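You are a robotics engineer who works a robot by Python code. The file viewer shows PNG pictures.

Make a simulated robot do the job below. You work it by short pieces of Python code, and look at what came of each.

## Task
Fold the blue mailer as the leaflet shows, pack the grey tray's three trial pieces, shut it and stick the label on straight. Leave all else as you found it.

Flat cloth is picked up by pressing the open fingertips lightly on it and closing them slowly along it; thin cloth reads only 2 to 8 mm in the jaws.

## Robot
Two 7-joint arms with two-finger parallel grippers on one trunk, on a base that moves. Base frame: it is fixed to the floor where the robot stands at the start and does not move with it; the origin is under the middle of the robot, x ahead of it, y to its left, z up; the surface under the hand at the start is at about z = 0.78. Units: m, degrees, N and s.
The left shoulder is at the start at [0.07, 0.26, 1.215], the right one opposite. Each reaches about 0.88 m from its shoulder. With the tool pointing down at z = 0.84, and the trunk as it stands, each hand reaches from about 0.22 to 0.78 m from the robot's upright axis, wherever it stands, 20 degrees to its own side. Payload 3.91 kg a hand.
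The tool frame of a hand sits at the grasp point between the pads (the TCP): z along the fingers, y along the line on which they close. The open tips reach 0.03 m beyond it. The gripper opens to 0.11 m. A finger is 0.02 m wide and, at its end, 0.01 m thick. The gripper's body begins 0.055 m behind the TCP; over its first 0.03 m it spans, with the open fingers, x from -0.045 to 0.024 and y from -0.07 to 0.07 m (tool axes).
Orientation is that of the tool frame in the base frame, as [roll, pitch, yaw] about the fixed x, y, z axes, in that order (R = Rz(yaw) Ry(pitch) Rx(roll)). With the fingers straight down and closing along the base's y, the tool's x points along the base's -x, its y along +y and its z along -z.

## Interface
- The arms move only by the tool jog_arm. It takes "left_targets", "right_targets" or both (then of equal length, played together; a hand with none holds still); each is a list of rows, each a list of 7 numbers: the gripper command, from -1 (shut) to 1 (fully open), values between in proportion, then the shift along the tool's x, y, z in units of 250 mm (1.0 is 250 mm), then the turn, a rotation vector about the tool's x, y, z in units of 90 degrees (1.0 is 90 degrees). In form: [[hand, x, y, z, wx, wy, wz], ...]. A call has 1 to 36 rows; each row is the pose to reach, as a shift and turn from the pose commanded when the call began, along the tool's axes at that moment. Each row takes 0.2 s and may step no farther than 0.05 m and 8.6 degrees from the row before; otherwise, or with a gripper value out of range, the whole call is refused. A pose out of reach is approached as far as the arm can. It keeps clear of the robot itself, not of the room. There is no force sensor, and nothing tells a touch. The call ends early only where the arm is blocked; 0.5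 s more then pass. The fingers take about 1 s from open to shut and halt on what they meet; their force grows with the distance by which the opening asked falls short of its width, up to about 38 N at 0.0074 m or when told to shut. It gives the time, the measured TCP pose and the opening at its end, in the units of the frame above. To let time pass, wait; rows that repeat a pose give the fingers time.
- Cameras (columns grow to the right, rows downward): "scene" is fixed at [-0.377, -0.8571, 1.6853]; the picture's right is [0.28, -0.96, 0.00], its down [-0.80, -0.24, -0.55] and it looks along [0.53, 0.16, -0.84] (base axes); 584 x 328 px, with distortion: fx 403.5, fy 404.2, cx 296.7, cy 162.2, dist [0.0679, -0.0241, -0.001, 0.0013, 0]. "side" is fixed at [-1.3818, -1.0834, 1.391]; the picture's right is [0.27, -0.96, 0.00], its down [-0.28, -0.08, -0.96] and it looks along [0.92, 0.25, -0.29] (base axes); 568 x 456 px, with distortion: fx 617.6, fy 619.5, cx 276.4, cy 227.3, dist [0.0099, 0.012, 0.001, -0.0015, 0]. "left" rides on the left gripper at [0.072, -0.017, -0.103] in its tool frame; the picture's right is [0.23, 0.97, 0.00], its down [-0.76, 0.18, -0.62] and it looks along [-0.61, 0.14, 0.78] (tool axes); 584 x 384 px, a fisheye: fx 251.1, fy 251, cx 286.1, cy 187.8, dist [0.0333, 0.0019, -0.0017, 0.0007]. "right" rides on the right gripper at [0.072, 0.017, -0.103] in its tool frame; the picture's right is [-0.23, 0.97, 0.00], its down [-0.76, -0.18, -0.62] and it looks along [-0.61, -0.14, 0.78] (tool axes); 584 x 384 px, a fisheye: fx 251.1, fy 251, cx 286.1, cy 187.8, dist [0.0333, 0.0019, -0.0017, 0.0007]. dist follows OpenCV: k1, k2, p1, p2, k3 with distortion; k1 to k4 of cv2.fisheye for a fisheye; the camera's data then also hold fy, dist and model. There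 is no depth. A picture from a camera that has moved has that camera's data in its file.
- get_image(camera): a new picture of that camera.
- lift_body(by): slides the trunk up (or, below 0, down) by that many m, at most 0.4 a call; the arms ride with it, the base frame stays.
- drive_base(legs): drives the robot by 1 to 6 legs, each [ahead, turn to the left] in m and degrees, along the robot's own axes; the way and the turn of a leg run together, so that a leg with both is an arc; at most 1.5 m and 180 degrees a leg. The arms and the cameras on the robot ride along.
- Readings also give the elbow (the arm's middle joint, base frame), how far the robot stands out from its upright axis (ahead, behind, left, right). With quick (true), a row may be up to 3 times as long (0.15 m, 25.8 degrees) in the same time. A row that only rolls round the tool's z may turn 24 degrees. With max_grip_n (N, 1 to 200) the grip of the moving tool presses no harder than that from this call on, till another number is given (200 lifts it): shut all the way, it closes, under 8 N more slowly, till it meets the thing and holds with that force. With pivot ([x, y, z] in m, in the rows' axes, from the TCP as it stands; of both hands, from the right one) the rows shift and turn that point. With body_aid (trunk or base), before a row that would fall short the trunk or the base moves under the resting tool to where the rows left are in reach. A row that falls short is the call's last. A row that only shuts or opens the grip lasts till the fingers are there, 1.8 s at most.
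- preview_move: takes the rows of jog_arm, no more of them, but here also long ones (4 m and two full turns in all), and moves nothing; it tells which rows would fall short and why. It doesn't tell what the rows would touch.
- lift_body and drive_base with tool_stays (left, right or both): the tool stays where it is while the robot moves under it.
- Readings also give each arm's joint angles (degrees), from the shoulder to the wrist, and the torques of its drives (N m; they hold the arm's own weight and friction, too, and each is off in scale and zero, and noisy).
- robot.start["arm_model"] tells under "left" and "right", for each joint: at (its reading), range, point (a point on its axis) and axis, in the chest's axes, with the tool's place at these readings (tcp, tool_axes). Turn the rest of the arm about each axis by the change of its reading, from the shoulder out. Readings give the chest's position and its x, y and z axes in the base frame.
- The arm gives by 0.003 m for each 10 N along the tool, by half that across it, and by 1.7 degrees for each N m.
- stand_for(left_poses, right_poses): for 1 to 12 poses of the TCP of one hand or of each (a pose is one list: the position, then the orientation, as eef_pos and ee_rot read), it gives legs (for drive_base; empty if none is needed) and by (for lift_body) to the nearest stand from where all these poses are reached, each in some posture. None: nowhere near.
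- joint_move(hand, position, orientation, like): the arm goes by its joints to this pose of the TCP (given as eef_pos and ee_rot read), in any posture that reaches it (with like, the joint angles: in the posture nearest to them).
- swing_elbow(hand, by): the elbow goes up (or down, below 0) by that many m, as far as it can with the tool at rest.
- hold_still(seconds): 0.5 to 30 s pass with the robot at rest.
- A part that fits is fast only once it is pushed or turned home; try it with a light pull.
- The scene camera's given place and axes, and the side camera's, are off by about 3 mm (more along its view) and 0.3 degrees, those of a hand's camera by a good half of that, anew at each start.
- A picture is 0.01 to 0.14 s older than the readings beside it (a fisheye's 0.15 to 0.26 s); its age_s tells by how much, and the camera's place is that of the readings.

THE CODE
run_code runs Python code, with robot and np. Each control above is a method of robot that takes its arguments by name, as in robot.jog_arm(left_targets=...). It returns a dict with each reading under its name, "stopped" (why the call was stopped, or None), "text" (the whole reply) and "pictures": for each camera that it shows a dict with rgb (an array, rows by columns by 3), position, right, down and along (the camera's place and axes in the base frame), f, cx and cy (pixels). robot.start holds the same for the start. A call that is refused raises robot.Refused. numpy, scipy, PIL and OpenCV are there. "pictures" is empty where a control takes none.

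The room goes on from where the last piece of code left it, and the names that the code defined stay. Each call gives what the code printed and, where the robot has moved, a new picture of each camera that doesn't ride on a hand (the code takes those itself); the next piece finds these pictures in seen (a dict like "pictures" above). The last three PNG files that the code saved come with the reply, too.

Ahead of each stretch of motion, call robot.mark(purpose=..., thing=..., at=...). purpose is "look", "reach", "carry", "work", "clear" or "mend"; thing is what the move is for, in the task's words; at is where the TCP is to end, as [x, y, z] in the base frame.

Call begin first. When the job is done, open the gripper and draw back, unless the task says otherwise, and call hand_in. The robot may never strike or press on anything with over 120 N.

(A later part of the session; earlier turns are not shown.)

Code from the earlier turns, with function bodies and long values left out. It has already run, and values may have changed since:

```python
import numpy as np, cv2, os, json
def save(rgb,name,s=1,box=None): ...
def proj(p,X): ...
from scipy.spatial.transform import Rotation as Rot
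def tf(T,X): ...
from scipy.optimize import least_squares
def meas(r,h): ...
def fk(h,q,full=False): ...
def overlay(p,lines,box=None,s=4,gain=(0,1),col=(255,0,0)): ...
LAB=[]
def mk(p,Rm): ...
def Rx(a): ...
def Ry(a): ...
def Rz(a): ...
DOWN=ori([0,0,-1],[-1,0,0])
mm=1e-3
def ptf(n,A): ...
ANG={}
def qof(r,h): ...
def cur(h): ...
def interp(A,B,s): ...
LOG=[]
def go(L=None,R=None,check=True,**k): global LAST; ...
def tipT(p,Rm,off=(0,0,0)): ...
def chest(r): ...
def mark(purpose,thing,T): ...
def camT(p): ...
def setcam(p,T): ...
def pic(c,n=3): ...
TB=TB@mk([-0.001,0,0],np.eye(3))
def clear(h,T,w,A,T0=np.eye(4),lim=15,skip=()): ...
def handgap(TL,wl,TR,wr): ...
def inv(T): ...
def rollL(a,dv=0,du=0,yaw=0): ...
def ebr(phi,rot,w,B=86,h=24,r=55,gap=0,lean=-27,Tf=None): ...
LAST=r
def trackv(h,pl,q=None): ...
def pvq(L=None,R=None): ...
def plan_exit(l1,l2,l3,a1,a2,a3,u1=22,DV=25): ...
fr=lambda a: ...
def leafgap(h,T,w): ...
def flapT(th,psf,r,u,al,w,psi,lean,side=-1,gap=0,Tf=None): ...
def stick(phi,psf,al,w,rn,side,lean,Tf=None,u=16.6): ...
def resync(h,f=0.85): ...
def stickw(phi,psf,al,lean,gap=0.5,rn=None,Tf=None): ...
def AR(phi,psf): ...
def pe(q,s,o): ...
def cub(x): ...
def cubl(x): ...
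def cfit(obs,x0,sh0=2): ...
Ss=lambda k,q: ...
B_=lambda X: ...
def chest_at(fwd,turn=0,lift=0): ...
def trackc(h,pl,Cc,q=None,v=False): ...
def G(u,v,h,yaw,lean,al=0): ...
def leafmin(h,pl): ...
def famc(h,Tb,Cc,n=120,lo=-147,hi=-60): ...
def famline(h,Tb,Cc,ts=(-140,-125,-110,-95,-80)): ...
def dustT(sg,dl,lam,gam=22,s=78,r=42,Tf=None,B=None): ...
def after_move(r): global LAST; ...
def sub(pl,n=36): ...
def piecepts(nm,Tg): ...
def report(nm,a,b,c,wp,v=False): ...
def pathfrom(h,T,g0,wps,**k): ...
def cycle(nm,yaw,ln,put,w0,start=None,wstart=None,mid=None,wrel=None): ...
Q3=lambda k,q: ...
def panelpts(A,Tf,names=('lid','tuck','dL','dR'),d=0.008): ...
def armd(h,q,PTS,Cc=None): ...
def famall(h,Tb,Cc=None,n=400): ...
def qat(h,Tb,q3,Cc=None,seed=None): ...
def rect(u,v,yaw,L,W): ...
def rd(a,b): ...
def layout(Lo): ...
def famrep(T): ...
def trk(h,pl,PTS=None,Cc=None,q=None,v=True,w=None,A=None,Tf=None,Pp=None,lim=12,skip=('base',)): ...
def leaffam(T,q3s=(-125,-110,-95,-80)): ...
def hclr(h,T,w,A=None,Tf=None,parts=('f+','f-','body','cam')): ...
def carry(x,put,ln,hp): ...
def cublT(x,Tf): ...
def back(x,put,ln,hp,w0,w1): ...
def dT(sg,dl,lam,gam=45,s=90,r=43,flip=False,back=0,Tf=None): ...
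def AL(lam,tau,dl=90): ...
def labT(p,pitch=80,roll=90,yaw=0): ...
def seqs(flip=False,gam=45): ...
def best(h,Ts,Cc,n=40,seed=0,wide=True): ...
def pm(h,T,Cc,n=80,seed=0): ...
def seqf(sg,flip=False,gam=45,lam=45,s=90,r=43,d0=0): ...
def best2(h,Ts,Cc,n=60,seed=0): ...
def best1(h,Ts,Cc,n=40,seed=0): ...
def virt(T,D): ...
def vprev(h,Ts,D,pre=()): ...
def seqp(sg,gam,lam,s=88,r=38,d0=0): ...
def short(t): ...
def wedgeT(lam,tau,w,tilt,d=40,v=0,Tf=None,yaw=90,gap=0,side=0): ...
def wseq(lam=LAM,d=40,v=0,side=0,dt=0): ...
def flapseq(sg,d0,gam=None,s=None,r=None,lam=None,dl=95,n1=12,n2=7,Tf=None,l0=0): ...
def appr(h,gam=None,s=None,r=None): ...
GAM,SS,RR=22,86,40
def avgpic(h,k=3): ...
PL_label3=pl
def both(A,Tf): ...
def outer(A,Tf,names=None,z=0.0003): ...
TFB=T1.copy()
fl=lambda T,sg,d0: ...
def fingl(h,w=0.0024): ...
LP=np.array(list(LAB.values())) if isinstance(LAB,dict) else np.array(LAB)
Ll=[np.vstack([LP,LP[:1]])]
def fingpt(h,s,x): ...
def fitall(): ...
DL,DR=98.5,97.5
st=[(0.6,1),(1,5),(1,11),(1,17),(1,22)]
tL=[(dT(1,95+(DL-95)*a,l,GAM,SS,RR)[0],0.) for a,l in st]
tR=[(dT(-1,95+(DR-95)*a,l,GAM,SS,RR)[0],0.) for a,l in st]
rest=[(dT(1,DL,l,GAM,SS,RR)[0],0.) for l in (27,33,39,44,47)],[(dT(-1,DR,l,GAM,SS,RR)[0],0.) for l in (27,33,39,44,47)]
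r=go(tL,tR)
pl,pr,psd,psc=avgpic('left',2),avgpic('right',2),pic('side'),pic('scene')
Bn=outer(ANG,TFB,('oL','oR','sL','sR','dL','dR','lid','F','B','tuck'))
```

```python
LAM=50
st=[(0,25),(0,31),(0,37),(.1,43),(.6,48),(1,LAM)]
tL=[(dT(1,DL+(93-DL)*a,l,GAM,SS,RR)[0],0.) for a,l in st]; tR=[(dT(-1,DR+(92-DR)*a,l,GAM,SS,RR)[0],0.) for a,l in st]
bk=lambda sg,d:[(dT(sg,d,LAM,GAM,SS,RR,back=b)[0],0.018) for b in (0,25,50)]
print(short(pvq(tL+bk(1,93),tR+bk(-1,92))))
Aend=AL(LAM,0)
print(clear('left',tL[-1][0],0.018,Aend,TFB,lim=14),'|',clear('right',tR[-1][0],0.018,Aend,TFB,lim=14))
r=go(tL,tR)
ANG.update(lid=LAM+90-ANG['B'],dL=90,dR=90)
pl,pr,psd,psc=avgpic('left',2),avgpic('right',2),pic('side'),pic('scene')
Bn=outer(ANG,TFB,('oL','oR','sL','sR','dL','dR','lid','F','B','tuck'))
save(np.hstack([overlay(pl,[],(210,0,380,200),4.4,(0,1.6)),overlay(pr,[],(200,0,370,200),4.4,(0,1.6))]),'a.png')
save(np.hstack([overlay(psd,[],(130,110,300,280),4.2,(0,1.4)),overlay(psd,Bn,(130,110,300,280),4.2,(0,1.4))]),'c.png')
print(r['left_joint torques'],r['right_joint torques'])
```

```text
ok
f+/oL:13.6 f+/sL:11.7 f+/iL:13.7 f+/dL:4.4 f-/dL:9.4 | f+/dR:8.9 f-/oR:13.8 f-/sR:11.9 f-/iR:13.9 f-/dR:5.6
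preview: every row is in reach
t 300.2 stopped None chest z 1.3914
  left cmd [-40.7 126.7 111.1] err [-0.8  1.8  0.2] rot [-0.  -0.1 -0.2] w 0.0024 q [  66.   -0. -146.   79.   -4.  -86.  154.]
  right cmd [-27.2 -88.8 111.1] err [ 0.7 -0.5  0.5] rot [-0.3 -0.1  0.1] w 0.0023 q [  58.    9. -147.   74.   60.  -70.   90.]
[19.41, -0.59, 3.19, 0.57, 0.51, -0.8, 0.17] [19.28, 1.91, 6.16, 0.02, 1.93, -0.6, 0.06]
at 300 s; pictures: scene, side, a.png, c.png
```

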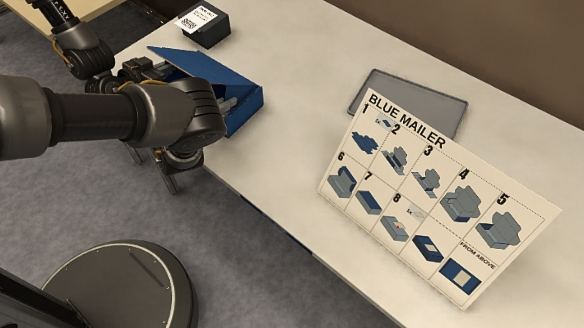

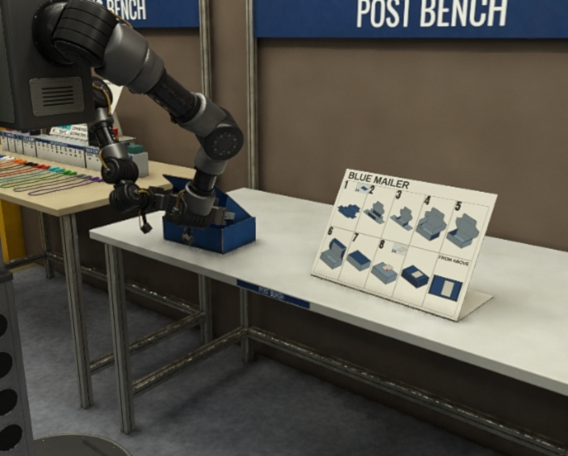

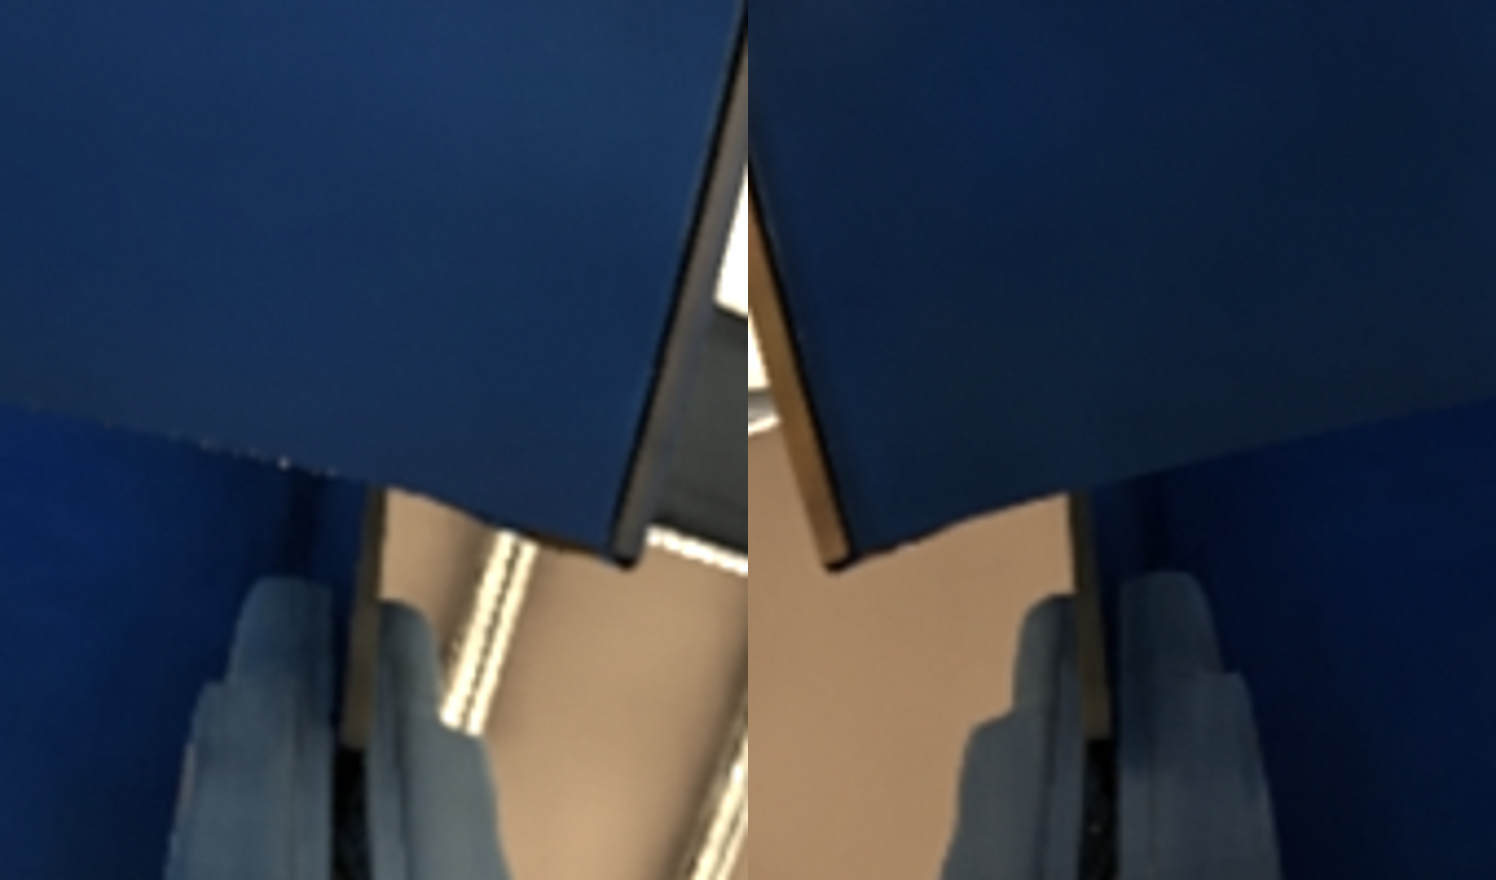

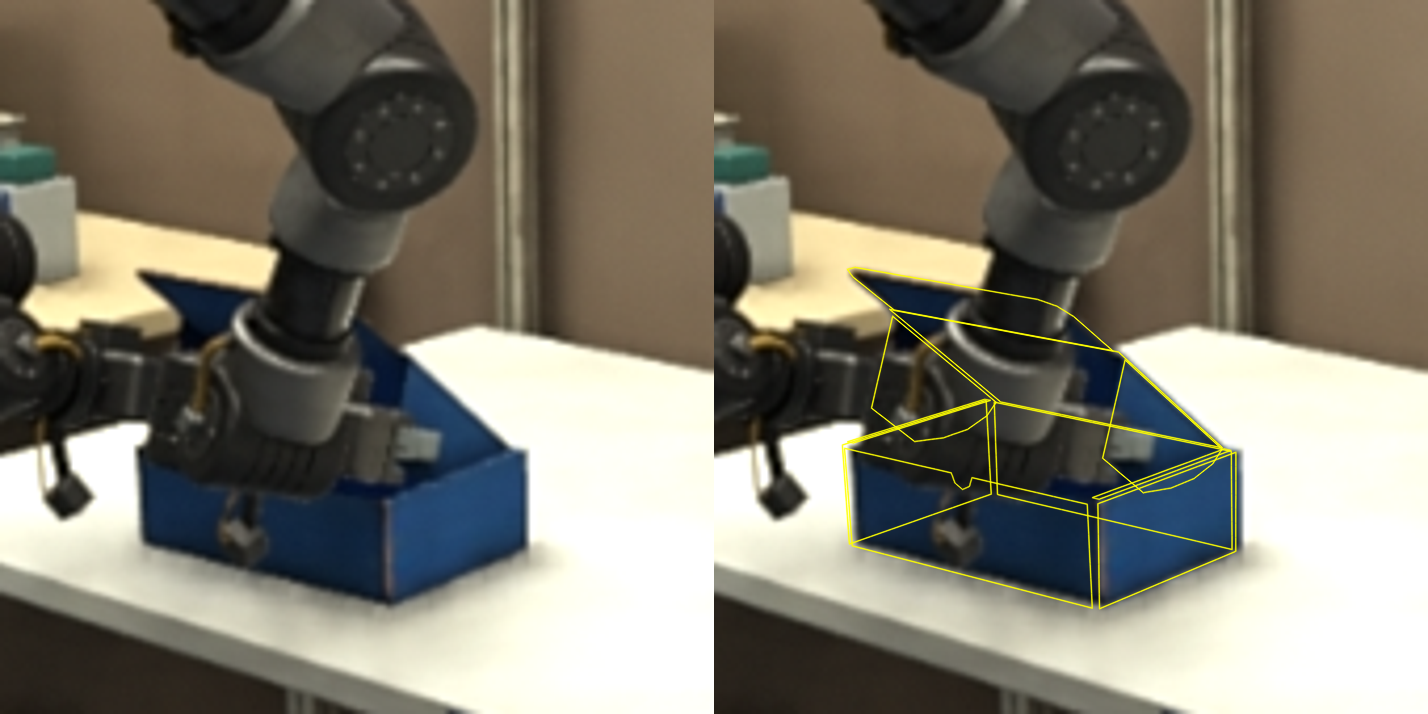

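```python
def HT(p,tilt,yaw,side=0,Tf=None): return (TFB if Tf is None else Tf)@tipT(p,Ry(-tilt)@Rx(side)@Rz(yaw)@DOWN)
Th=wedgeT(LAM,0,66,8,gap=18)[0]
print(tf(inv(TFB)@Th,np.array([[0,0,.03]]))*1e3)
Tb=dT(-1,92,LAM,GAM,SS,RR,back=48)[0]
for v in [[(Tb,0.02,0.03),(HT([-102,-112,140],58,12),0.03),(HT([-122,-75,228],32,48),0.05),(HT([-70,-20,246],14,80),0.066),(Th,0.066)],
          [(Tb,0.02,0.03),(HT([-95,-135,135],55,12,8),0.03),(HT([-100,-130,215],30,45,12),0.05),(HT([-62,-45,248],14,80,4),0.066),(Th,0.066)]]:
    pa=pathfrom('right',cur('right'),0.02,v,blend=.45,w=8)
    print(len(pa),short(pvq(None,pa)),short(pvq(None,pa+[(T,.05) for T in wseq(LAM)[1:]])))
    print([min(round(float(x)) for x in hclr('right',T,w).values()) for T,w in pa])
    trk('right',pa,PTS=panelpts(ANG,TFB),lim=0)
```

```text
[[-1.92614210e+01 -6.99953246e-15  2.25306838e+02]]
17 row 11, 12, 13, 14, 15, 16, 17 (row 11: the arm would meet the robot's body; short by 0.014 m and 7.0  row 11, 12, 13, 14, 15, 16, 17, 18, 19, 20, 21 (row 11: the arm would meet the robot's body; short by 0.014 m and 7.0 
[7, 7, 26, 44, 52, 39, 25, 13, 13, 22, 23, 25, 27, 24, 20, 12, 19]
  [-41. -90. 116.] [  56.    9. -147.   76.   68.  -70.   83.] e 0.3 m 0 lid 101 leaf 281  
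  [-68. -91. 125.] [  54.   10. -147.   79.   84.  -70.   66.] e 1.3 m 0 lid 129 leaf 300  
  [-86. -93. 136.] [  53.   14. -140.   88.   84.  -68.   51.] e 16.8 m 0 lid 142 leaf 311  
  [-101.  -96.  148.] [  52.   18. -134.   97.   84.  -69.   38.] e 8.2 m 0 lid 154 leaf 319  
  [-112.  -95.  162.] [  54.   20. -132.  104.   83.  -73.   31.] e 0.0 m 1 lid 162 leaf 327  
  [-114.  -89.  179.] [  55.   24. -125.  110.   68.  -76.   31.] e 0.0 m 16 lid 164 leaf 328  
  [-117.  -83.  197.] [  46.   29. -103.  115.   49.  -79.   23.] e 0.0 m 29 lid 171 leaf 341  
  [-119.  -76.  214.] [ 34.  27. -82. 118.  39. -84.   7.] e 0.0 m 26 lid 176 leaf 356  
  [-121.  -70.  231.] [ 30.  23. -71. 119.  36. -92.  -6.] e 0.0 m 23 lid 172 leaf 359  
  [-123.  -63.  248.] [  30.   20.  -66.  120.   35. -100.  -16.] e 0.0 m 15 lid 169 leaf 355  
  [-115.  -52.  257.] [  29.   15.  -60.  117.   35. -105.  -29.] e 0.0 m 10 lid 161 leaf 355  
  [-103.  -40.  261.] [  29.   10.  -55.  113.   35. -108.  -41.] e 0.0 m 7 lid 151 leaf 356  
  [-91. -27. 266.] [  30.    5.  -51.  108.   34. -111.  -51.] e 0.0 m 4 lid 144 leaf 359  
  [-79. -15. 271.] [  32.    1.  -47.  103.   32. -114.  -60.] e 0.0 m 1 lid 139 leaf 363  
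  [-63.  -2. 273.] [  34.   -3.  -43.   96.   29. -115.  -68.] e 1.9 m 0 lid 135 leaf 370  
  [-31.  13. 261.] [  36.   -9.  -37.   84.   27. -112.  -78.] e 0.0 m 3 lid 122 leaf 383  
  [-14.  21. 255.] [  38.  -12.  -34.   76.   25. -109.  -82.] e 0.0 m 6 lid 118 leaf 391  
17 ok ok
[7, 8, 20, 33, 47, 51, 41, 32, 26, 25, 17, 16, 17, 19, 17, 15, 19]
  [-41. -90. 116.] [  56.    9. -147.   76.   68.  -70.   83.] e 0.3 m 0 lid 101 leaf 281  
  [-67. -92. 125.] [  54.   10. -147.   79.   84.  -70.   67.] e 0.1 m 0 lid 128 leaf 299  
  [ -81. -101.  134.] [  56.   14. -145.   89.   82.  -67.   61.] e 0.0 m 2 lid 140 leaf 297  
  [ -91. -112.  142.] [  60.   21. -143.   98.   71.  -65.   62.] e 0.0 m 4 lid 148 leaf 292  
  [-100. -122.  152.] [  64.   27. -139.  106.   54.  -63.   67.] e 0.0 m 8 lid 156 leaf 289  
  [-101. -124.  169.] [  68.   32. -133.  111.   32.  -62.   75.] e 0.0 m 14 lid 159 leaf 291  
  [-100. -123.  187.] [  72.   35. -126.  115.    6.  -60.   87.] e 0.0 m 21 lid 164 leaf 295  
  [ -99. -122.  205.] [  77.   35. -121.  117.  -17.  -55.   98.] e 0.0 m 26 lid 171 leaf 300  
  [ -98. -122.  223.] [  82.   34. -119.  118.  -32.  -49.  106.] e 0.0 m 26 lid 182 leaf 304  
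  [ -96. -118.  240.] [  86.   32. -118.  117.  -41.  -41.  109.] e 0.0 m 27 lid 192 leaf 310  
  [ -88. -101.  249.] [  89.   27. -117.  114.  -47.  -35.  108.] e 0.0 m 30 lid 191 leaf 322  
  [-80. -82. 256.] [  91.   23. -116.  110.  -51.  -28.  106.] e 0.0 m 31 lid 191 leaf 336  
  [-72. -62. 264.] [  93.   18. -115.  106.  -55.  -22.  101.] e 0.0 m 29 lid 193 leaf 350  
  [-63. -43. 272.] [  94.   13. -115.  100.  -58.  -15.   96.] e 0.0 m 26 lid 198 leaf 366  
  [-50. -21. 273.] [  95.    7. -115.   92.  -60.   -8.   89.] e 0.0 m 24 lid 200 leaf 382  
  [-27.   7. 261.] [  93.   -0. -117.   78.  -61.   -0.   79.] e 0.0 m 23 lid 191 leaf 397  
  [-14.  21. 255.] [  92.   -5. -118.   69.  -61.    5.   73.] e 0.0 m 18 lid 188 leaf 406  
at 300 s; pictures: scene, side
```

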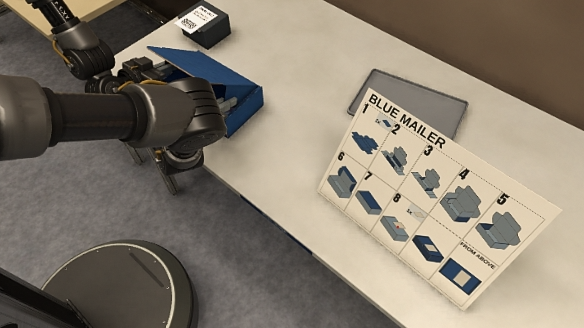

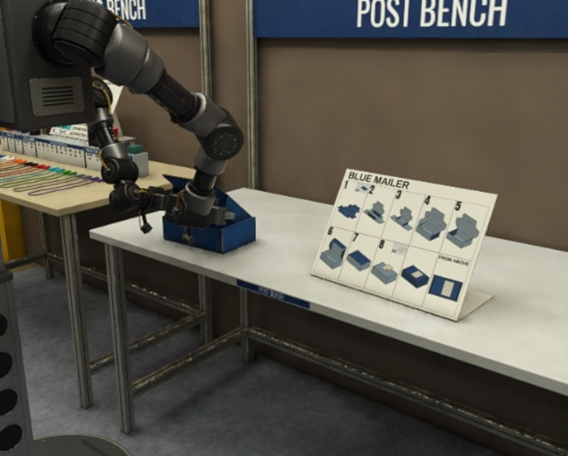

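```python
mark('reach','tuck flap of the lid',Th)
pa=[(cur('right'),0.02)]+pathfrom('right',cur('right'),0.02,v,blend=.45,w=8)
print(min(handgap(cur('left'),0.002,T,w) for T,w in pa))
r=go(None,pa)
pl,pr,psd,psc=pic('left'),avgpic('right',2),pic('side'),pic('scene')
Bn=outer(ANG,TFB,('oL','oR','sL','sR','dL','dR','lid','F','B','tuck'))
save(overlay(pr,Bn,None,2.5,(0,1.2)),'a.png')
save(np.hstack([overlay(psd,[],(130,110,300,280),4.2,(0,1.4)),overlay(psd,Bn,(130,110,300,280),4.2,(0,1.4))]),'c.png')
save(np.hstack([overlay(psc,[],(130,10,290,160),4.5,(0,1.3)),overlay(psc,Bn,(130,10,290,160),4.5,(0,1.3))]),'b.png')
```

```text
68
preview: every row is in reach
t 304.8 stopped None chest z 1.392
  left cmd [-40.7 126.7 111.1] err [-0.5  1.8  0.3] rot [0.3 0.1 0. ] w 0.0024 q [  66.    0. -146.   79.   -4.  -86.  153.]
  right cmd [-14.5  20.6 255. ] err [0.2 1.4 0.1] rot [-0.2 -0.   0.1] w 0.0659 q [  91.   -5. -116.   68.  -64.    3.   71.]
at 305 s; pictures: scene, side, a.png, c.png, b.png
```

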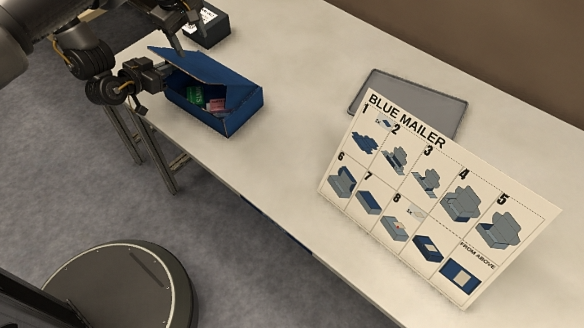

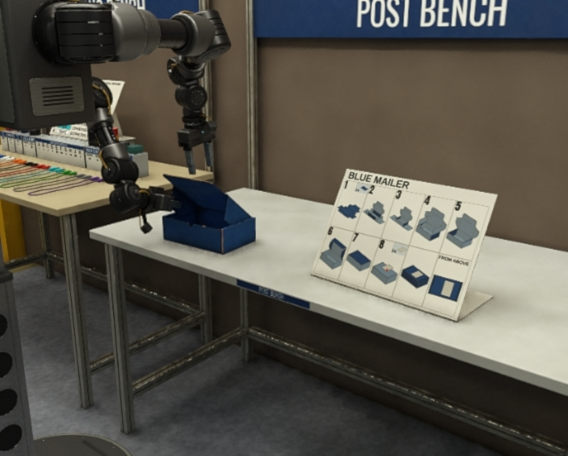

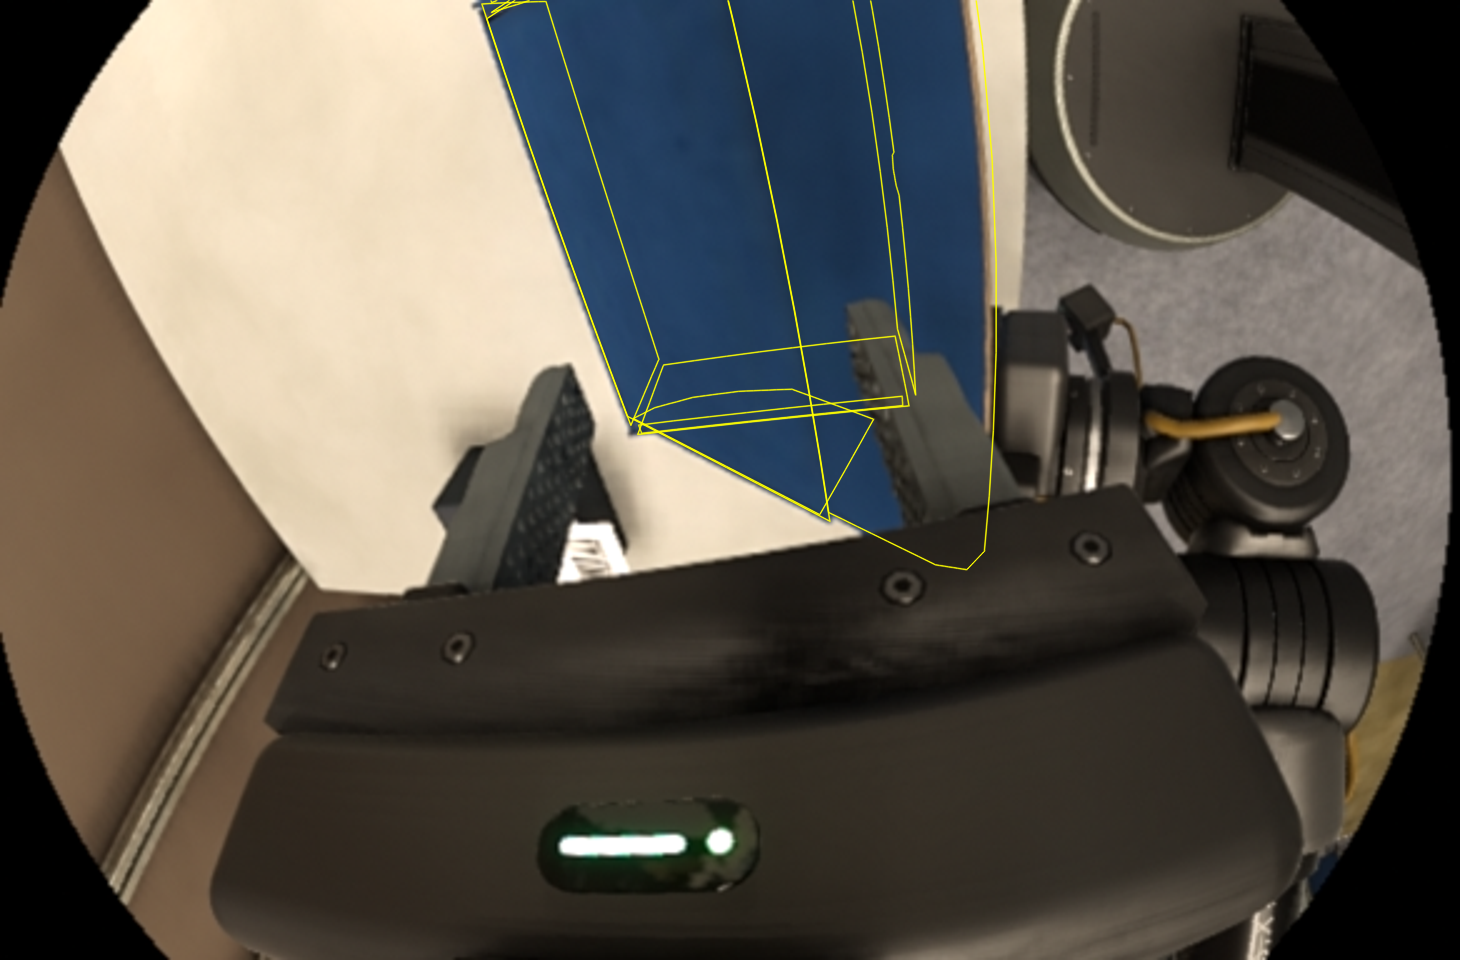

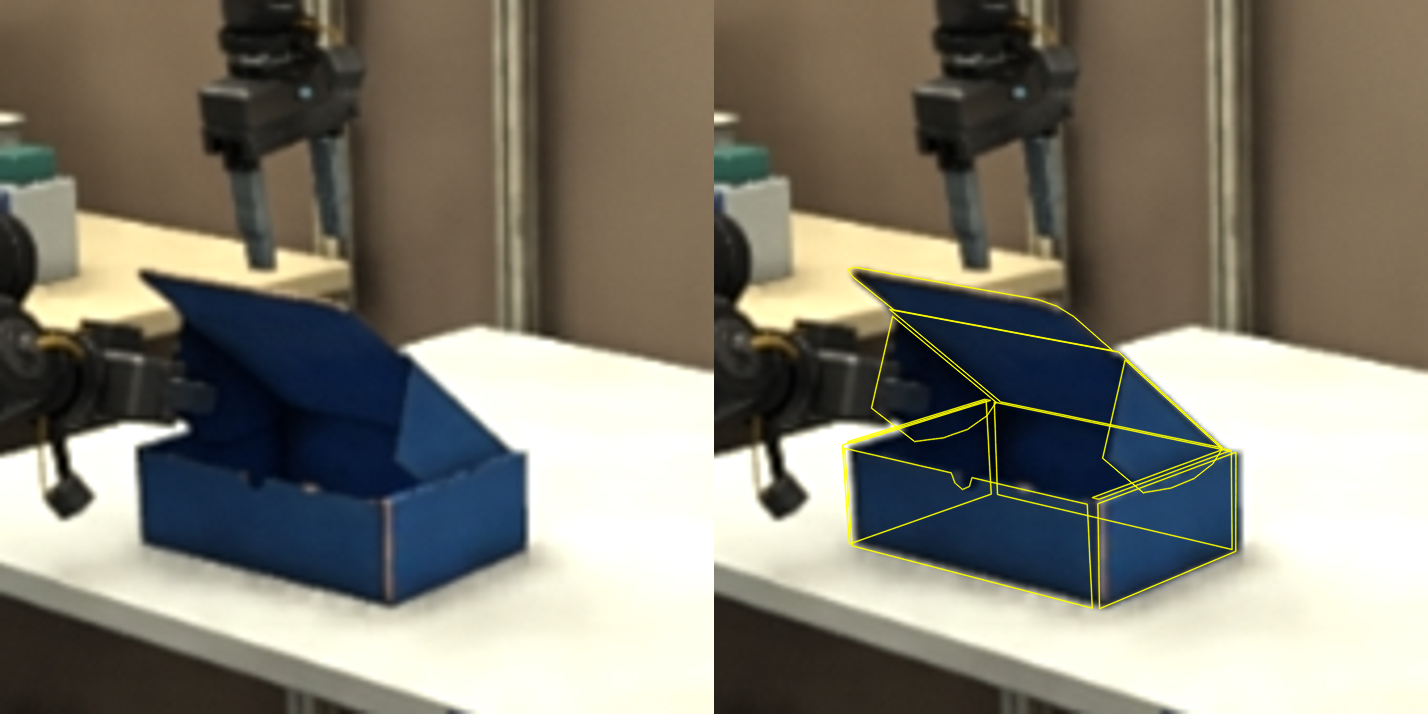

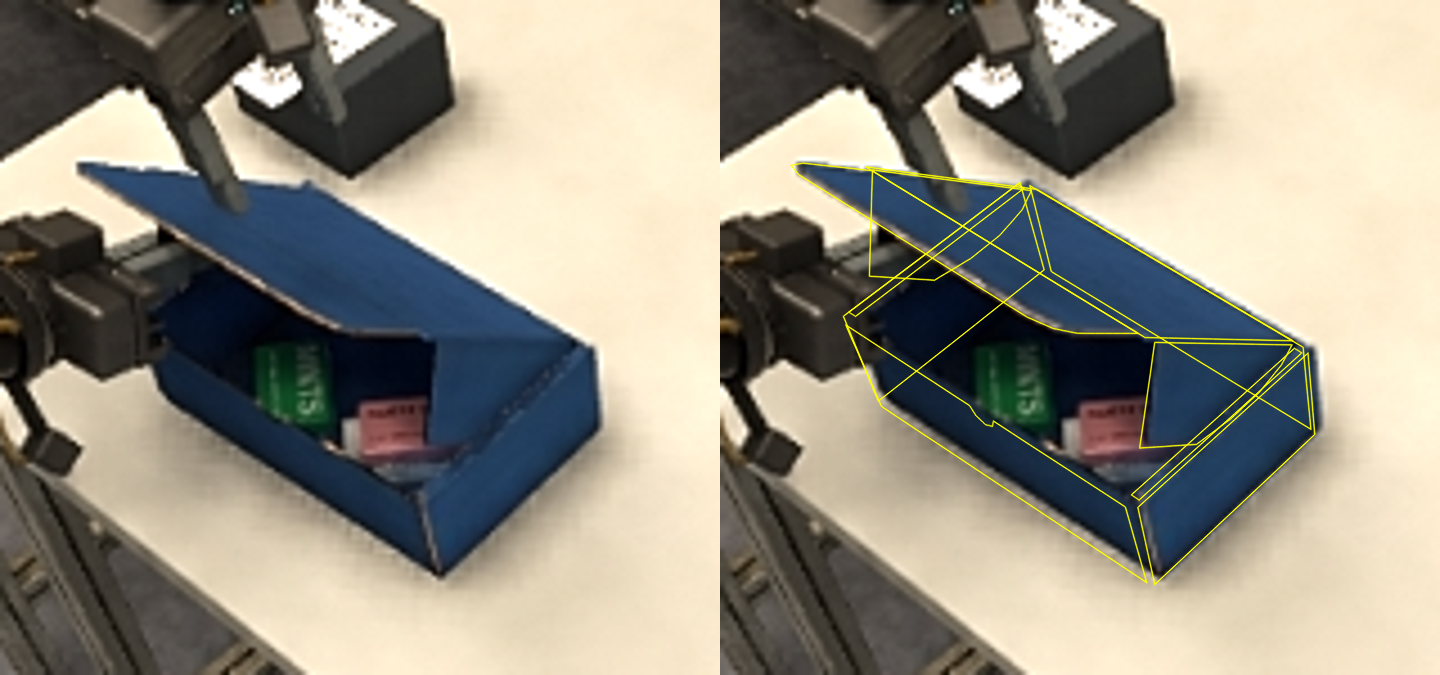

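```python
LC=np.array([117.,258.5,74.])
def LT(p,pitch=80,roll=-90,yaw=0): return labT(p,pitch,roll,yaw)
TbL=dT(1,93,LAM,GAM,SS,RR,back=48)[0]
for wait in [LT([-95,225,128],70,-30,-5),LT([-80,235,125],70,-45,-5),LT([-60,250,120],70,-70,-5)]:
    vL=[(TbL,0.02,0.03),(wait,0.03)]
    pa=pathfrom('left',cur('left'),0.02,vL,blend=.45,w=8)
    chain=[(LT([20,262,100],76),.03),(LT([95,259,80],80),.03),(LT([137,259,74],80),.03),(LT([132,259,110],78),.0),(LT([50,150,130],74),.0),(TFB@LT([-37,-19,110],70),.0),(TFB@LT([-37,-19,96],70),.0)]
    print(len(pa),short(pvq(pa,None)),'|',pvq(pa+chain,None)[:400])
    print([min(round(float(x)) for x in hclr('left',T,w).values()) for T,w in pa],[round(min(hclr('left',wait,.03,AL(LAM,t)).values())) for t in (0,30,60,90,118)])
trk('left',pa+chain,PTS=panelpts(ANG,TFB),lim=30,A=AL(90,90),skip=())
```

```text
6 row 4, 5, 6 (row 4: joint 3, 7 at its end; short by 0.033 m and 8.0  | left hand would fall short: row 4, 5, 6, 7, 8, 9, 10, 11 (row 4: joint 3, 7 at its end (1 is at the shoulder); short by 0.033 m and 8.0 degrees; another posture of the arm reaches the last pose; with body_aid the robot looks for a place from which the rows are in reach)
[5, 8, 16, 39, 69, 83] [83, 83, 82, 82, 83]
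8 row 4, 5, 6, 7, 8 (row 4: joint 3, 7 at its end; short by 0.013 m and 4.0  | left hand would fall short: row 4, 5, 6, 7, 8, 9, 10, 11, 12, 13 (row 4: joint 3, 7 at its end (1 is at the shoulder); short by 0.013 m and 4.0 degrees; another posture of the arm reaches the last pose; with body_aid the robot looks for a place from which the rows are in reach)
[5, 7, 10, 18, 36, 56, 76, 87] [87, 87, 87, 87, 87]
11 row 4, 5, 6, 7, 8, 9, 10, 11 (row 4: joint 3, 7 at its end; short by 0.006 m and 3.0  | left hand would fall short: row 4, 5, 6, 7, 8, 9, 10, 11, 12, 13, 14, 15, 16 (row 4: joint 3, 7 at its end (1 is at the shoulder); short by 0.006 m and 3.0 degrees; another posture of the arm reaches the last pose; with body_aid the robot looks for a place from which the rows are in reach)
[5, 7, 7, 7, 17, 31, 45, 61, 77, 94, 102] [102, 92, 93, 102, 102]
  [-54. 126. 116.] [  66.    0. -146.   82.   -3.  -89.  153.] e 0.0 m 1 lid 66 leaf 494  f+/lid:19 f+/eFL:23.4 f+/oL:18.1 f+/sL:16.2 f+/iL:18.2 f+/dL:20.2 f-/lid:18.2 f-/sL:24.8 f-/iL:24.8 f-/dL:23.2
  [-80. 125. 124.] [  66.    1. -146.   88.   -2.  -94.  153.] e 0.0 m 1 lid 85 leaf 501  f+/lid:26.9 f+/oL:26.2 f+/sL:24.4 f+/iL:26.5 f+/dL:28.2 f-/lid:26.6
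  [-86. 136. 126.] [  68.    2. -147.   91.   -4.  -95.  162.] e 3.6 m 0 lid 92 leaf 512  f+/oL:28.2 f+/sL:26.8 f-/lid:30 f-/sL:29.8
  [-87. 152. 127.] [  69.    2. -147.   93.   -5.  -94.  172.] e 19.7 m 0 lid 91 leaf 517  
  [-87. 167. 127.] [  72.    2. -147.   95.    7.  -93.  172.] e 68.9 m 0 lid 91 leaf 501  
  [-87. 183. 128.] [  76.    1. -147.   99.   19.  -93.  172.] e 129.0 m 0 lid 95 leaf 483  
  [-87. 198. 128.] [  81.   -2. -147.  104.   30.  -94.  172.] e 204.8 m 0 lid 114 leaf 464  
  [-88. 214. 129.] [  86.   -8. -147.  112.   29.  -98.  172.] e 274.7 m 0 lid 156 leaf 459  
  [-88. 229. 129.] [  88.  -11. -147.  115.   22. -102.  172.] e 314.6 m 0 lid 178 leaf 468  
  [-88. 245. 130.] [  89.  -12. -147.  117.   17. -105.  172.] e 348.6 m 0 lid 187 leaf 477  
  [-88. 252. 130.] [  88.  -12. -147.  118.   14. -106.  172.] e 365.2 m 0 lid 187 leaf 482  
  [ -9. 262. 107.] [  52.   22. -137.   69.   66.  -55.  172.] e 0.9 m 0 lid 145 leaf 623  
  [ 65. 259.  85.] [  40.   15. -106.   40.   50.  -28.  172.] e 0.1 m 0 lid 107 leaf 613  cam/oL:25.3 cam/sL:25.8
  [107. 259.  79.] [ 36.  -1. -58.  11.  37.  12. 148.] e 0.0 m 9 lid 80 leaf 594  cam/eBL:28 cam/oL:19.9 cam/sL:20.8 cam/iL:26.6
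  [103. 259. 116.] [   9.  -23. -121.    2.   79.   10.  172.] e 558.2 m 0 lid 288 leaf 387  
  [ 21. 150. 138.] [ -11.  -23. -133.    2.   82.   11.  172.] e 609.5 m 0 lid 451 leaf 528  body/lid:24.1 body/eFL:29.5 body/oL:25 body/sL:23 body/iL:24.9 body/dL:26
  [-55.  -1. 120.] [  15.  -23. -116.    2.   63.   10.  172.] e 293.8 m 0 lid 228 leaf 341  f+/lid:22 f+/tuck:29.3
  [-55.  -1. 106.] [  20.  -23. -111.    2.   61.    9.  172.] e 261.4 m 0 lid 179 leaf 329  f+/F:17.2 f+/lid:8 f+/tuck:15.4 f-/lid:16.9 f-/tuck:29.1
at 305 s; pictures: scene, side
```

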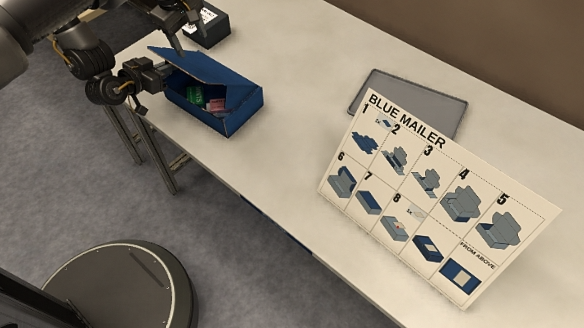

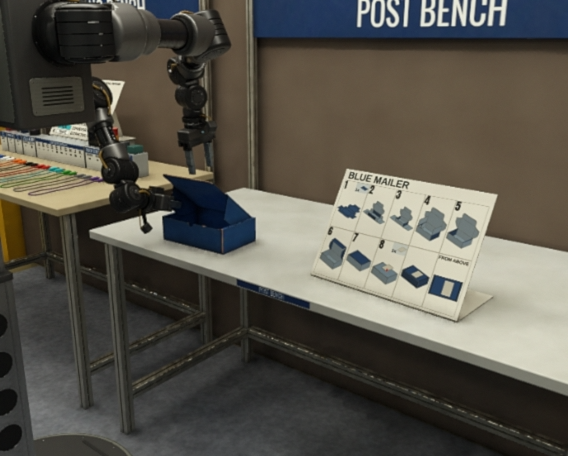

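```python
def LT(p,pitch=80,roll=90,yaw=0): return labT(p,pitch,roll,yaw)
for wait in [LT([-85,225,128],70,45,-8),LT([-60,240,120],72,85,-8)]:
    vL=[(TbL,0.02,0.03),(wait,0.03)]
    pa=pathfrom('left',cur('left'),0.02,vL,blend=.45,w=8)
    chain=[(LT([20,262,100],76),.03),(LT([95,259,80],80),.03),(LT([137,259,74],80),.03),(LT([132,259,110],78),.0),(LT([50,150,130],74),.0),(TFB@LT([-37,-19,110],70),.0),(TFB@LT([-37,-19,96],70),.0)]
    print(len(pa),short(pvq(pa,None)),'|',pvq(pa+chain,None)[:400])
    print([min(round(float(x)) for x in hclr('left',T,w).values()) for T,w in pa],[round(min(hclr('left',wait,.03,AL(LAM,t)).values())) for t in (0,30,60,90,118)])
trk('left',pa+chain,PTS=panelpts(ANG,TFB),lim=30,A=AL(90,90),skip=())
```

```text
10 row 7, 8, 9, 10 (row 7: joint 3, 7 at its end; short by 0.008 m and 4.0  | left hand would fall short: row 7, 8, 9, 10, 11, 12, 13, 14, 15, 16 (row 7: joint 3, 7 at its end (1 is at the shoulder); short by 0.008 m and 4.0 degrees; another posture of the arm reaches the last pose; with body_aid the robot looks for a place from which the rows are in reach)
[5, 6, 10, 13, 22, 33, 46, 59, 70, 76] [76, 76, 76, 76, 76]
15 row 12, 13, 14, 15 (row 12: joint 3, 5 at its end; short by 0.01 m and 8.0  | left hand would fall short: row 12, 13, 14, 15, 16, 17, 18, 19, 20, 21 (row 12: joint 3, 5 at its end (1 is at the shoulder); short by 0.01 m and 8.0 degrees; another posture of the arm reaches the last pose; with body_aid the robot looks for a place from which the rows are in reach)
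[5, 6, 8, 7, 7, 11, 19, 28, 37, 47, 55, 64, 74, 86, 92] [92, 92, 92, 92, 92]
  [-54. 126. 115.] [  66.    0. -146.   82.   -3.  -89.  153.] e 0.0 m 1 lid 66 leaf 494  f+/lid:18.9 f+/eFL:23.3 f+/oL:17.9 f+/sL:16.1 f+/iL:18.1 f+/dL:20 f-/lid:18 f-/sL:24.7 f-/iL:24.7 f-/dL:23.1
  [-79. 124. 124.] [  66.    1. -146.   87.   -3.  -94.  152.] e 0.0 m 1 lid 84 leaf 500  f+/lid:26.7 f+/oL:26.2 f+/sL:24.3 f+/iL:26.3 f+/dL:28 f-/lid:26
  [-86. 131. 126.] [  67.    1. -147.   89.   -5.  -96.  150.] e 0.5 m 0 lid 90 leaf 509  f+/sL:28.4 f-/lid:27.5 f-/sL:28.9
  [-86. 141. 126.] [  67.    1. -147.   90.  -13.  -96.  151.] e 3.9 m 0 lid 90 leaf 517  f-/lid:25.8 f-/tuck:28.6 f-/oL:28.9 f-/sL:26 f-/iL:27.5 f-/dL:27.9
  [-87. 150. 127.] [  68.    1. -147.   90.  -22.  -96.  153.] e 4.6 m 0 lid 89 leaf 527  f-/F:28.6 f-/lid:25.2 f-/tuck:29.6 f-/eFL:28.7 f-/oL:25.3 f-/sL:23 f-/iL:24.9 f-/dL:26.5
  [-87. 160. 127.] [  68.    1. -147.   90.  -32.  -97.  155.] e 5.0 m 0 lid 90 leaf 537  f-/F:29.2 f-/lid:29 f-/eFL:28.5 f-/oL:23.9 f-/sL:22.5 f-/iL:26.2 f-/dL:29.4
  [-87. 170. 127.] [  67.    1. -147.   90.  -41.  -97.  157.] e 5.5 m 0 lid 90 leaf 548  f-/oL:27.2 f-/sL:26.9
  [-87. 180. 128.] [  67.    1. -147.   90.  -51.  -98.  160.] e 6.3 m 0 lid 90 leaf 558  
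  [-87. 190. 128.] [  66.    1. -147.   89.  -61.  -98.  163.] e 7.1 m 0 lid 91 leaf 568  
  [-87. 200. 128.] [  65.    1. -147.   88.  -72.  -99.  166.] e 7.5 m 0 lid 93 leaf 574  
  [-88. 209. 128.] [  64.    1. -147.   86.  -83. -101.  169.] e 6.5 m 0 lid 96 leaf 576  
  [-88. 219. 129.] [  64.    1. -147.   86.  -84. -101.  167.] e 27.9 m 0 lid 94 leaf 576  
  [-88. 229. 129.] [  65.    1. -147.   87.  -84. -101.  163.] e 53.1 m 0 lid 93 leaf 575  
  [-88. 239. 129.] [  66.    1. -147.   88.  -84. -100.  160.] e 79.0 m 0 lid 91 leaf 573  
  [-88. 244. 129.] [  66.    1. -147.   88.  -84. -100.  158.] e 92.2 m 0 lid 90 leaf 573  
  [ -9. 262. 107.] [  76.   -4. -147.   83.  -32.  -83.  117.] e 213.5 m 0 lid 52 leaf 489  
  [ 65. 259.  85.] [  54.   11. -147.   45.   42.  -55.   29.] e 20.2 m 0 lid 92 leaf 609  
  [107. 259.  79.] [  48.    6. -143.   23.   32.  -41.   37.] e 0.0 m 4 lid 77 leaf 609  
  [103. 259. 116.] [  57.   14. -138.   47.   38.  -48.   22.] e 0.0 m 9 lid 87 leaf 614  
  [ 21. 150. 138.] [  61.   10. -140.   71.   48.  -68.    5.] e 0.0 m 7 lid 38 leaf 512  body/lid:24.1 body/eFL:29.5 body/oL:25 body/sL:23 body/iL:24.9 body/dL:26
  [-55.  -1. 120.] [  51.   -7. -133.   63.   45.  -81.   -0.] e 0.0 m 14 lid 95 leaf 376  f-/lid:22 f-/tuck:29.3
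  [-55.  -1. 106.] [  49.   -8. -132.   59.   44.  -78.    0.] e 0.0 m 15 lid 101 leaf 373  f+/lid:16.9 f+/tuck:29.1 f-/F:17.2 f-/lid:8 f-/tuck:15.4
at 305 s; pictures: scene, side
```

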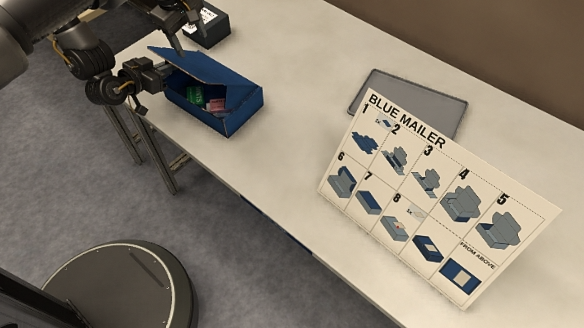

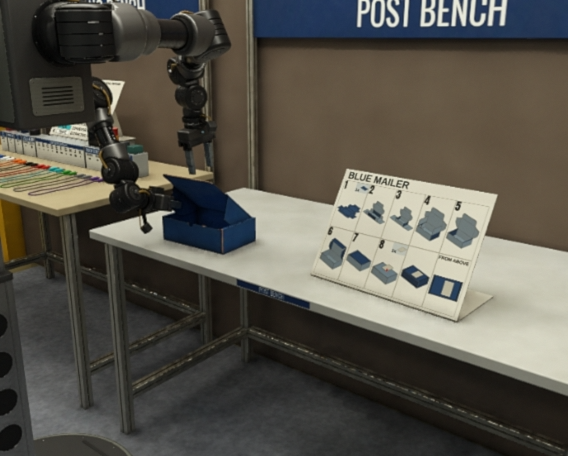

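```python
for yaw in (-20,-35,-50):
  for wait in [LT([-70,205,130],68,10,yaw),LT([-40,225,125],70,60,yaw)]:
    vL=[(TbL,0.02,0.03),(wait,0.03)]
    pa=pathfrom('left',cur('left'),0.02,vL,blend=.45,w=8)
    chain=[(LT([30,265,100],76,90,yaw),.03),(LT([95,270,80],80,90,yaw),.03),(LT([134,259,74],80,90,yaw),.03),(LT([130,259,110],78,90,yaw),.0),(LT([50,150,130],74,90,yaw),.0),(TFB@LT([-37,-19,110],70,90,yaw),.0),(TFB@LT([-37,-19,96],70,90,yaw),.0)]
    print(yaw,len(pa),short(pvq(pa,None)),'|',short(pvq(pa+chain,None)))
    print('    ',[min(round(float(x)) for x in hclr('left',T,w).values()) for T,w in pa],[round(min(hclr('left',wait,.03,AL(LAM,t)).values())) for t in (0,60,118)])
```

```text
-20 7 row 4, 5, 6, 7 (row 4: joint 3, 7 at its end; short by 0.021 m and 7.0  | row 4, 5, 6, 7, 8, 9, 10, 11, 12, 13, 14 (row 4: joint 3, 7 at its end; short by 0.021 m and 7.0 
     [5, 7, 10, 17, 32, 50, 59] [59, 59, 59]
-20 12 row 5, 6, 7, 8, 9, 10, 11, 12 (row 5: joint 3, 7 at its end; short by 0.01 m and 6.0  | row 5, 6, 7, 8, 9, 10, 11, 12, 13, 14, 15, 16, 17, 18, 19 (row 5: joint 3, 7 at its end; short by 0.01 m and 6.0 
     [5, 6, 6, 4, 5, 13, 23, 34, 46, 58, 68, 74] [74, 74, 74]
-35 9 row 4, 5, 6, 7, 8, 9 (row 4: joint 3, 7 at its end; short by 0.016 m and 7.0  | row 4, 5, 6, 7, 8, 9, 10, 11, 12, 13, 14, 15, 16 (row 4: joint 3, 7 at its end; short by 0.016 m and 7.0 
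     [5, 6, 9, 12, 20, 31, 44, 58, 65] [65, 65, 65]
-35 14 row 4, 5, 6, 7, 8, 9, 10, 11, 12, 13, 14 (row 4: joint 3, 7 at its end; short by 0.004 m and 2.0  | row 4, 5, 6, 7, 8, 9, 10, 11, 12, 13, 14, 15, 16, 17, 18, 19, 20, 21 (row 4: joint 3, 7 at its end; short by 0.004 m and 2.0 
     [5, 6, 8, 4, 4, 8, 15, 23, 32, 42, 53, 63, 72, 77] [77, 77, 77]
-50 11 row 4, 5, 6, 7, 8, 9, 10, 11 (row 4: joint 3, 7 at its end; short by 0.013 m and 8.0  | row 4, 5, 6, 7, 8, 9, 10, 11, 12, 13, 14, 15, 16, 17, 18 (row 4: joint 3, 7 at its end; short by 0.013 m and 8.0 
     [5, 6, 10, 10, 15, 22, 31, 41, 52, 64, 70] [70, 69, 70]
-50 15 row 4, 5, 6, 7, 8, 9, 10, 11, 12, 13, 14, 15 (row 4: joint 3, 7 at its end; short by 0.008 m and 5.0  | row 4, 5, 6, 7, 8, 9, 10, 11, 12, 13, 14, 15, 16, 17, 18, 19, 20, 21, 22 (row 4: joint 3, 7 at its end; short by 0.008 m and 5.0 
     [5, 6, 8, 4, 3, 7, 12, 20, 28, 37, 47, 58, 67, 77, 82] [82, 82, 82]
at 305 s; pictures: scene, side
```

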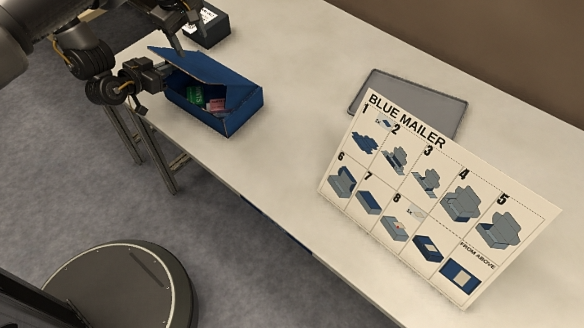

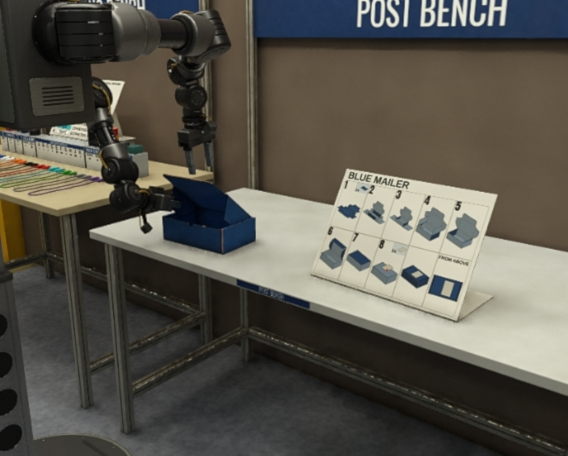

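```python
for wait in [LT([-60,205,130],50,0,0),LT([-50,215,130],45,20,0),LT([-40,215,125],60,30,15),LT([-60,205,130],68,20,20),LT([-10,235,125],62,60,10),LT([0,245,120],66,80,0)]:
    vL=[(TbL,0.02,0.03),(interp(TbL,wait,.45)@mk([0,0,-.015],np.eye(3)),0.03),(wait,0.03)]
    pa=pathfrom('left',cur('left'),0.02,vL,blend=.45,w=8)
    print(len(pa),short(pvq(pa,None)),[min(round(float(x)) for x in hclr('left',T,w).values()) for T,w in pa],[round(min(hclr('left',wait,.03,AL(LAM,t)).values())) for t in (0,60,118)])
def lchain(roll,yaw):
    c=[LT([60,262,88],80,roll,yaw),LT([137,259,74],82,roll,yaw),LT([132,259,110],80,roll,yaw),LT([50,150,130],76,roll,yaw),TFB@LT([-37,-19,110],72,roll,yaw),TFB@LT([-37,-19,96],72,roll,yaw),TFB@LT([-100,-19,110],72,roll,yaw)]
    return [interp(c[i],c[i+1],s) for i in range(len(c)-1) for s in (0,.33,.66)]+[c[-1]]
for lift in (0,-0.1,-0.2,-0.3):
    Cc,_=chest_at(0,0,lift)
    for roll in (90,-90):
        o=[]
        for yaw in (0,-20):
            m,Q=best2('left',lchain(roll,yaw),Cc,80); o.append('%d %s..%s'%(round(m),Q[3].round(0),Q[-4].round(0)))
        print(lift,roll,' | '.join(o))
```

```text
6 ok [5, 7, 15, 24, 32, 40] [40, 51, 51]
8 ok [5, 6, 11, 16, 23, 26, 31, 35] [35, 57, 58]
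7 ok [5, 7, 10, 12, 26, 29, 30] [31, 23, 51]
6 ok [5, 7, 14, 21, 36, 34] [35, 25, 49]
11 ok [5, 6, 7, 4, 6, 17, 30, 40, 45, 49, 49] [49, 35, 49]
14 row 9, 10, 11, 12, 13, 14 (row 9: joint 3, 7 at its end; short by 0.01 m and 5.0  [5, 6, 7, 3, 2, 9, 19, 30, 41, 52, 61, 60, 64, 67] [67, 67, 67]
0 90 8 [ 35.  -2. -37.  13.  29.  24. -51.]..[ 14. -15. -57.  52.  57. -13. -73.] | 6 [ 38.   6. -33.  11.   0.  38. -65.]..[ 18.   2. -69.  69.  40. -19. -65.]
0 -90 9 [ 35.  -2. -37.  13.  30.  24. 129.]..[ 16. -14. -63.  51.  59. -17. 111.] | 5 [ 39.   6. -33.  11.   0.  39. 115.]..[ 22.   4. -77.  68.  44. -23. 121.]
-0.1 90 10 [ 26.  15. -45.  64.  29. -10. -58.]..[ 14. -13. -59.  78.  64. -25. -93.] | 28 [ 32.  26. -56.  62.  15.   4. -43.]..[ 20.   6. -68.  91.  45. -35. -77.]
-0.1 -90 10 [ 26.  14. -44.  64.  29. -10. 121.]..[ 14. -12. -60.  77.  65. -26.  88.] | 28 [ 30.  25. -50.  62.  12.   4. 133.]..[ 19.   6. -67.  91.  44. -35. 102.]
-0.2 90 3 [ 24.  16. -34.  85.  23. -26. -69.]..[  13.  -19.  -53.   94.   70.  -30. -116.] | 20 [ 29.  30. -40.  82.   2. -11. -49.]..[ 19.   1. -60. 106.  49. -47. -97.]
-0.2 -90 3 [ 23.  15. -32.  85.  22. -25. 110.]..[ 13. -19. -52.  94.  69. -29.  63.] | 20 [ 28.  29. -37.  82.  -0. -11. 129.]..[ 19.   1. -60. 106.  49. -48.  83.]
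-0.3 90 -34 [  95.   26. -145.   97.   36.  -66.   16.]..[  72.    5.  -99.  110.    0. -108.    9.] | 15 [  82.   42. -122.   94.   33.  -31.   -5.]..[  81.   14. -107.  118.    0.  -87.   12.]
-0.3 -90 -65 [ 25.  11. -21.  98.  16. -40. 100.]..[ 21. -23. -53. 104.  84. -36.  42.] | -19 [ 26.  13.  -2.  94. -29. -29. 116.]..[ 19. -14. -49. 116.  62. -57.  50.]
at 305 s; pictures: scene, side
```

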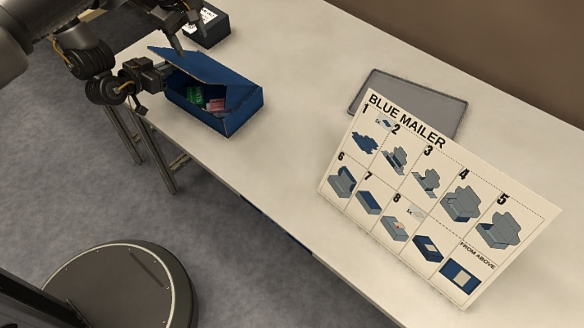

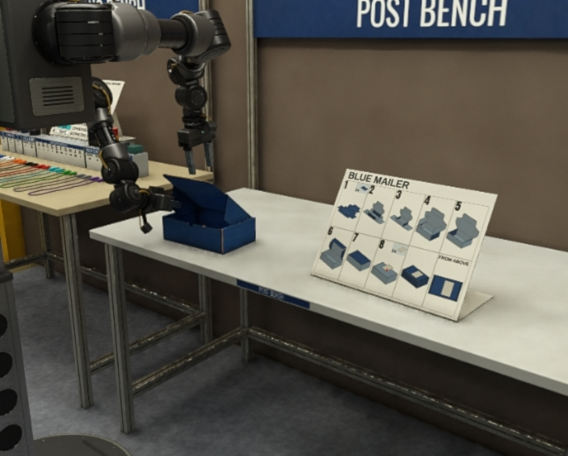

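```python
for wait in [LT([-30,228,130],46,32,-5),LT([-50,215,130],45,20,0)]:
    vL=[(TbL,0.02,0.03),(interp(TbL,wait,.45)@mk([0,0,-.018],np.eye(3)),0.03),(wait,0.03)]
    pa=[(cur('left'),0.02)]+pathfrom('left',cur('left'),0.02,vL,blend=.45,w=8)
    t=short(pvq(pa,None)); print(t,[min(round(float(x)) for x in hclr('left',T,w).values()) for T,w in pa])
    if t=='ok': break
mark('clear','lid dust flaps',wait)
r=go(pa,None)
pl,pr,psd,psc=avgpic('left',2),avgpic('right',2),pic('side'),pic('scene')
Bn=outer(ANG,TFB,('oL','oR','sL','sR','dL','dR','lid','F','B','tuck'))
save(overlay(pr,Bn,(150,0,450,260),4,(0,1.2)),'a.png'); save(overlay(pl,Bn,None,2.4,(0,1.2)),'b.png')
save(np.hstack([overlay(psd,[],(130,110,300,280),4.2,(0,1.4)),overlay(psd,Bn,(130,110,300,280),4.2,(0,1.4))]),'c.png')
```

```text
row 7, 8, 9, 10 (row 7: joint 3, 7 at its end; short by 0.016 m and 6.0  [5, 5, 7, 9, 12, 20, 31, 34, 41, 47]
ok [5, 5, 6, 12, 18, 25, 27, 31, 35]
preview: every row is in reach
t 307.4 stopped None chest z 1.3912
  left cmd [-71.2 215.  151.2] err [ 0.9  0.6 -1.6] rot [ 0.2 -0.2  0. ] w 0.0298 q [  77.   24. -131.  105.  -24.  -65.  129.]
  right cmd [-14.5  20.6 255. ] err [0.3 1.7 0.5] rot [-0.1 -0.   0.1] w 0.0658 q [  91.   -4. -116.   68.  -64.    3.   71.]
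at 307 s; pictures: scene, side, a.png, b.png, c.png
```

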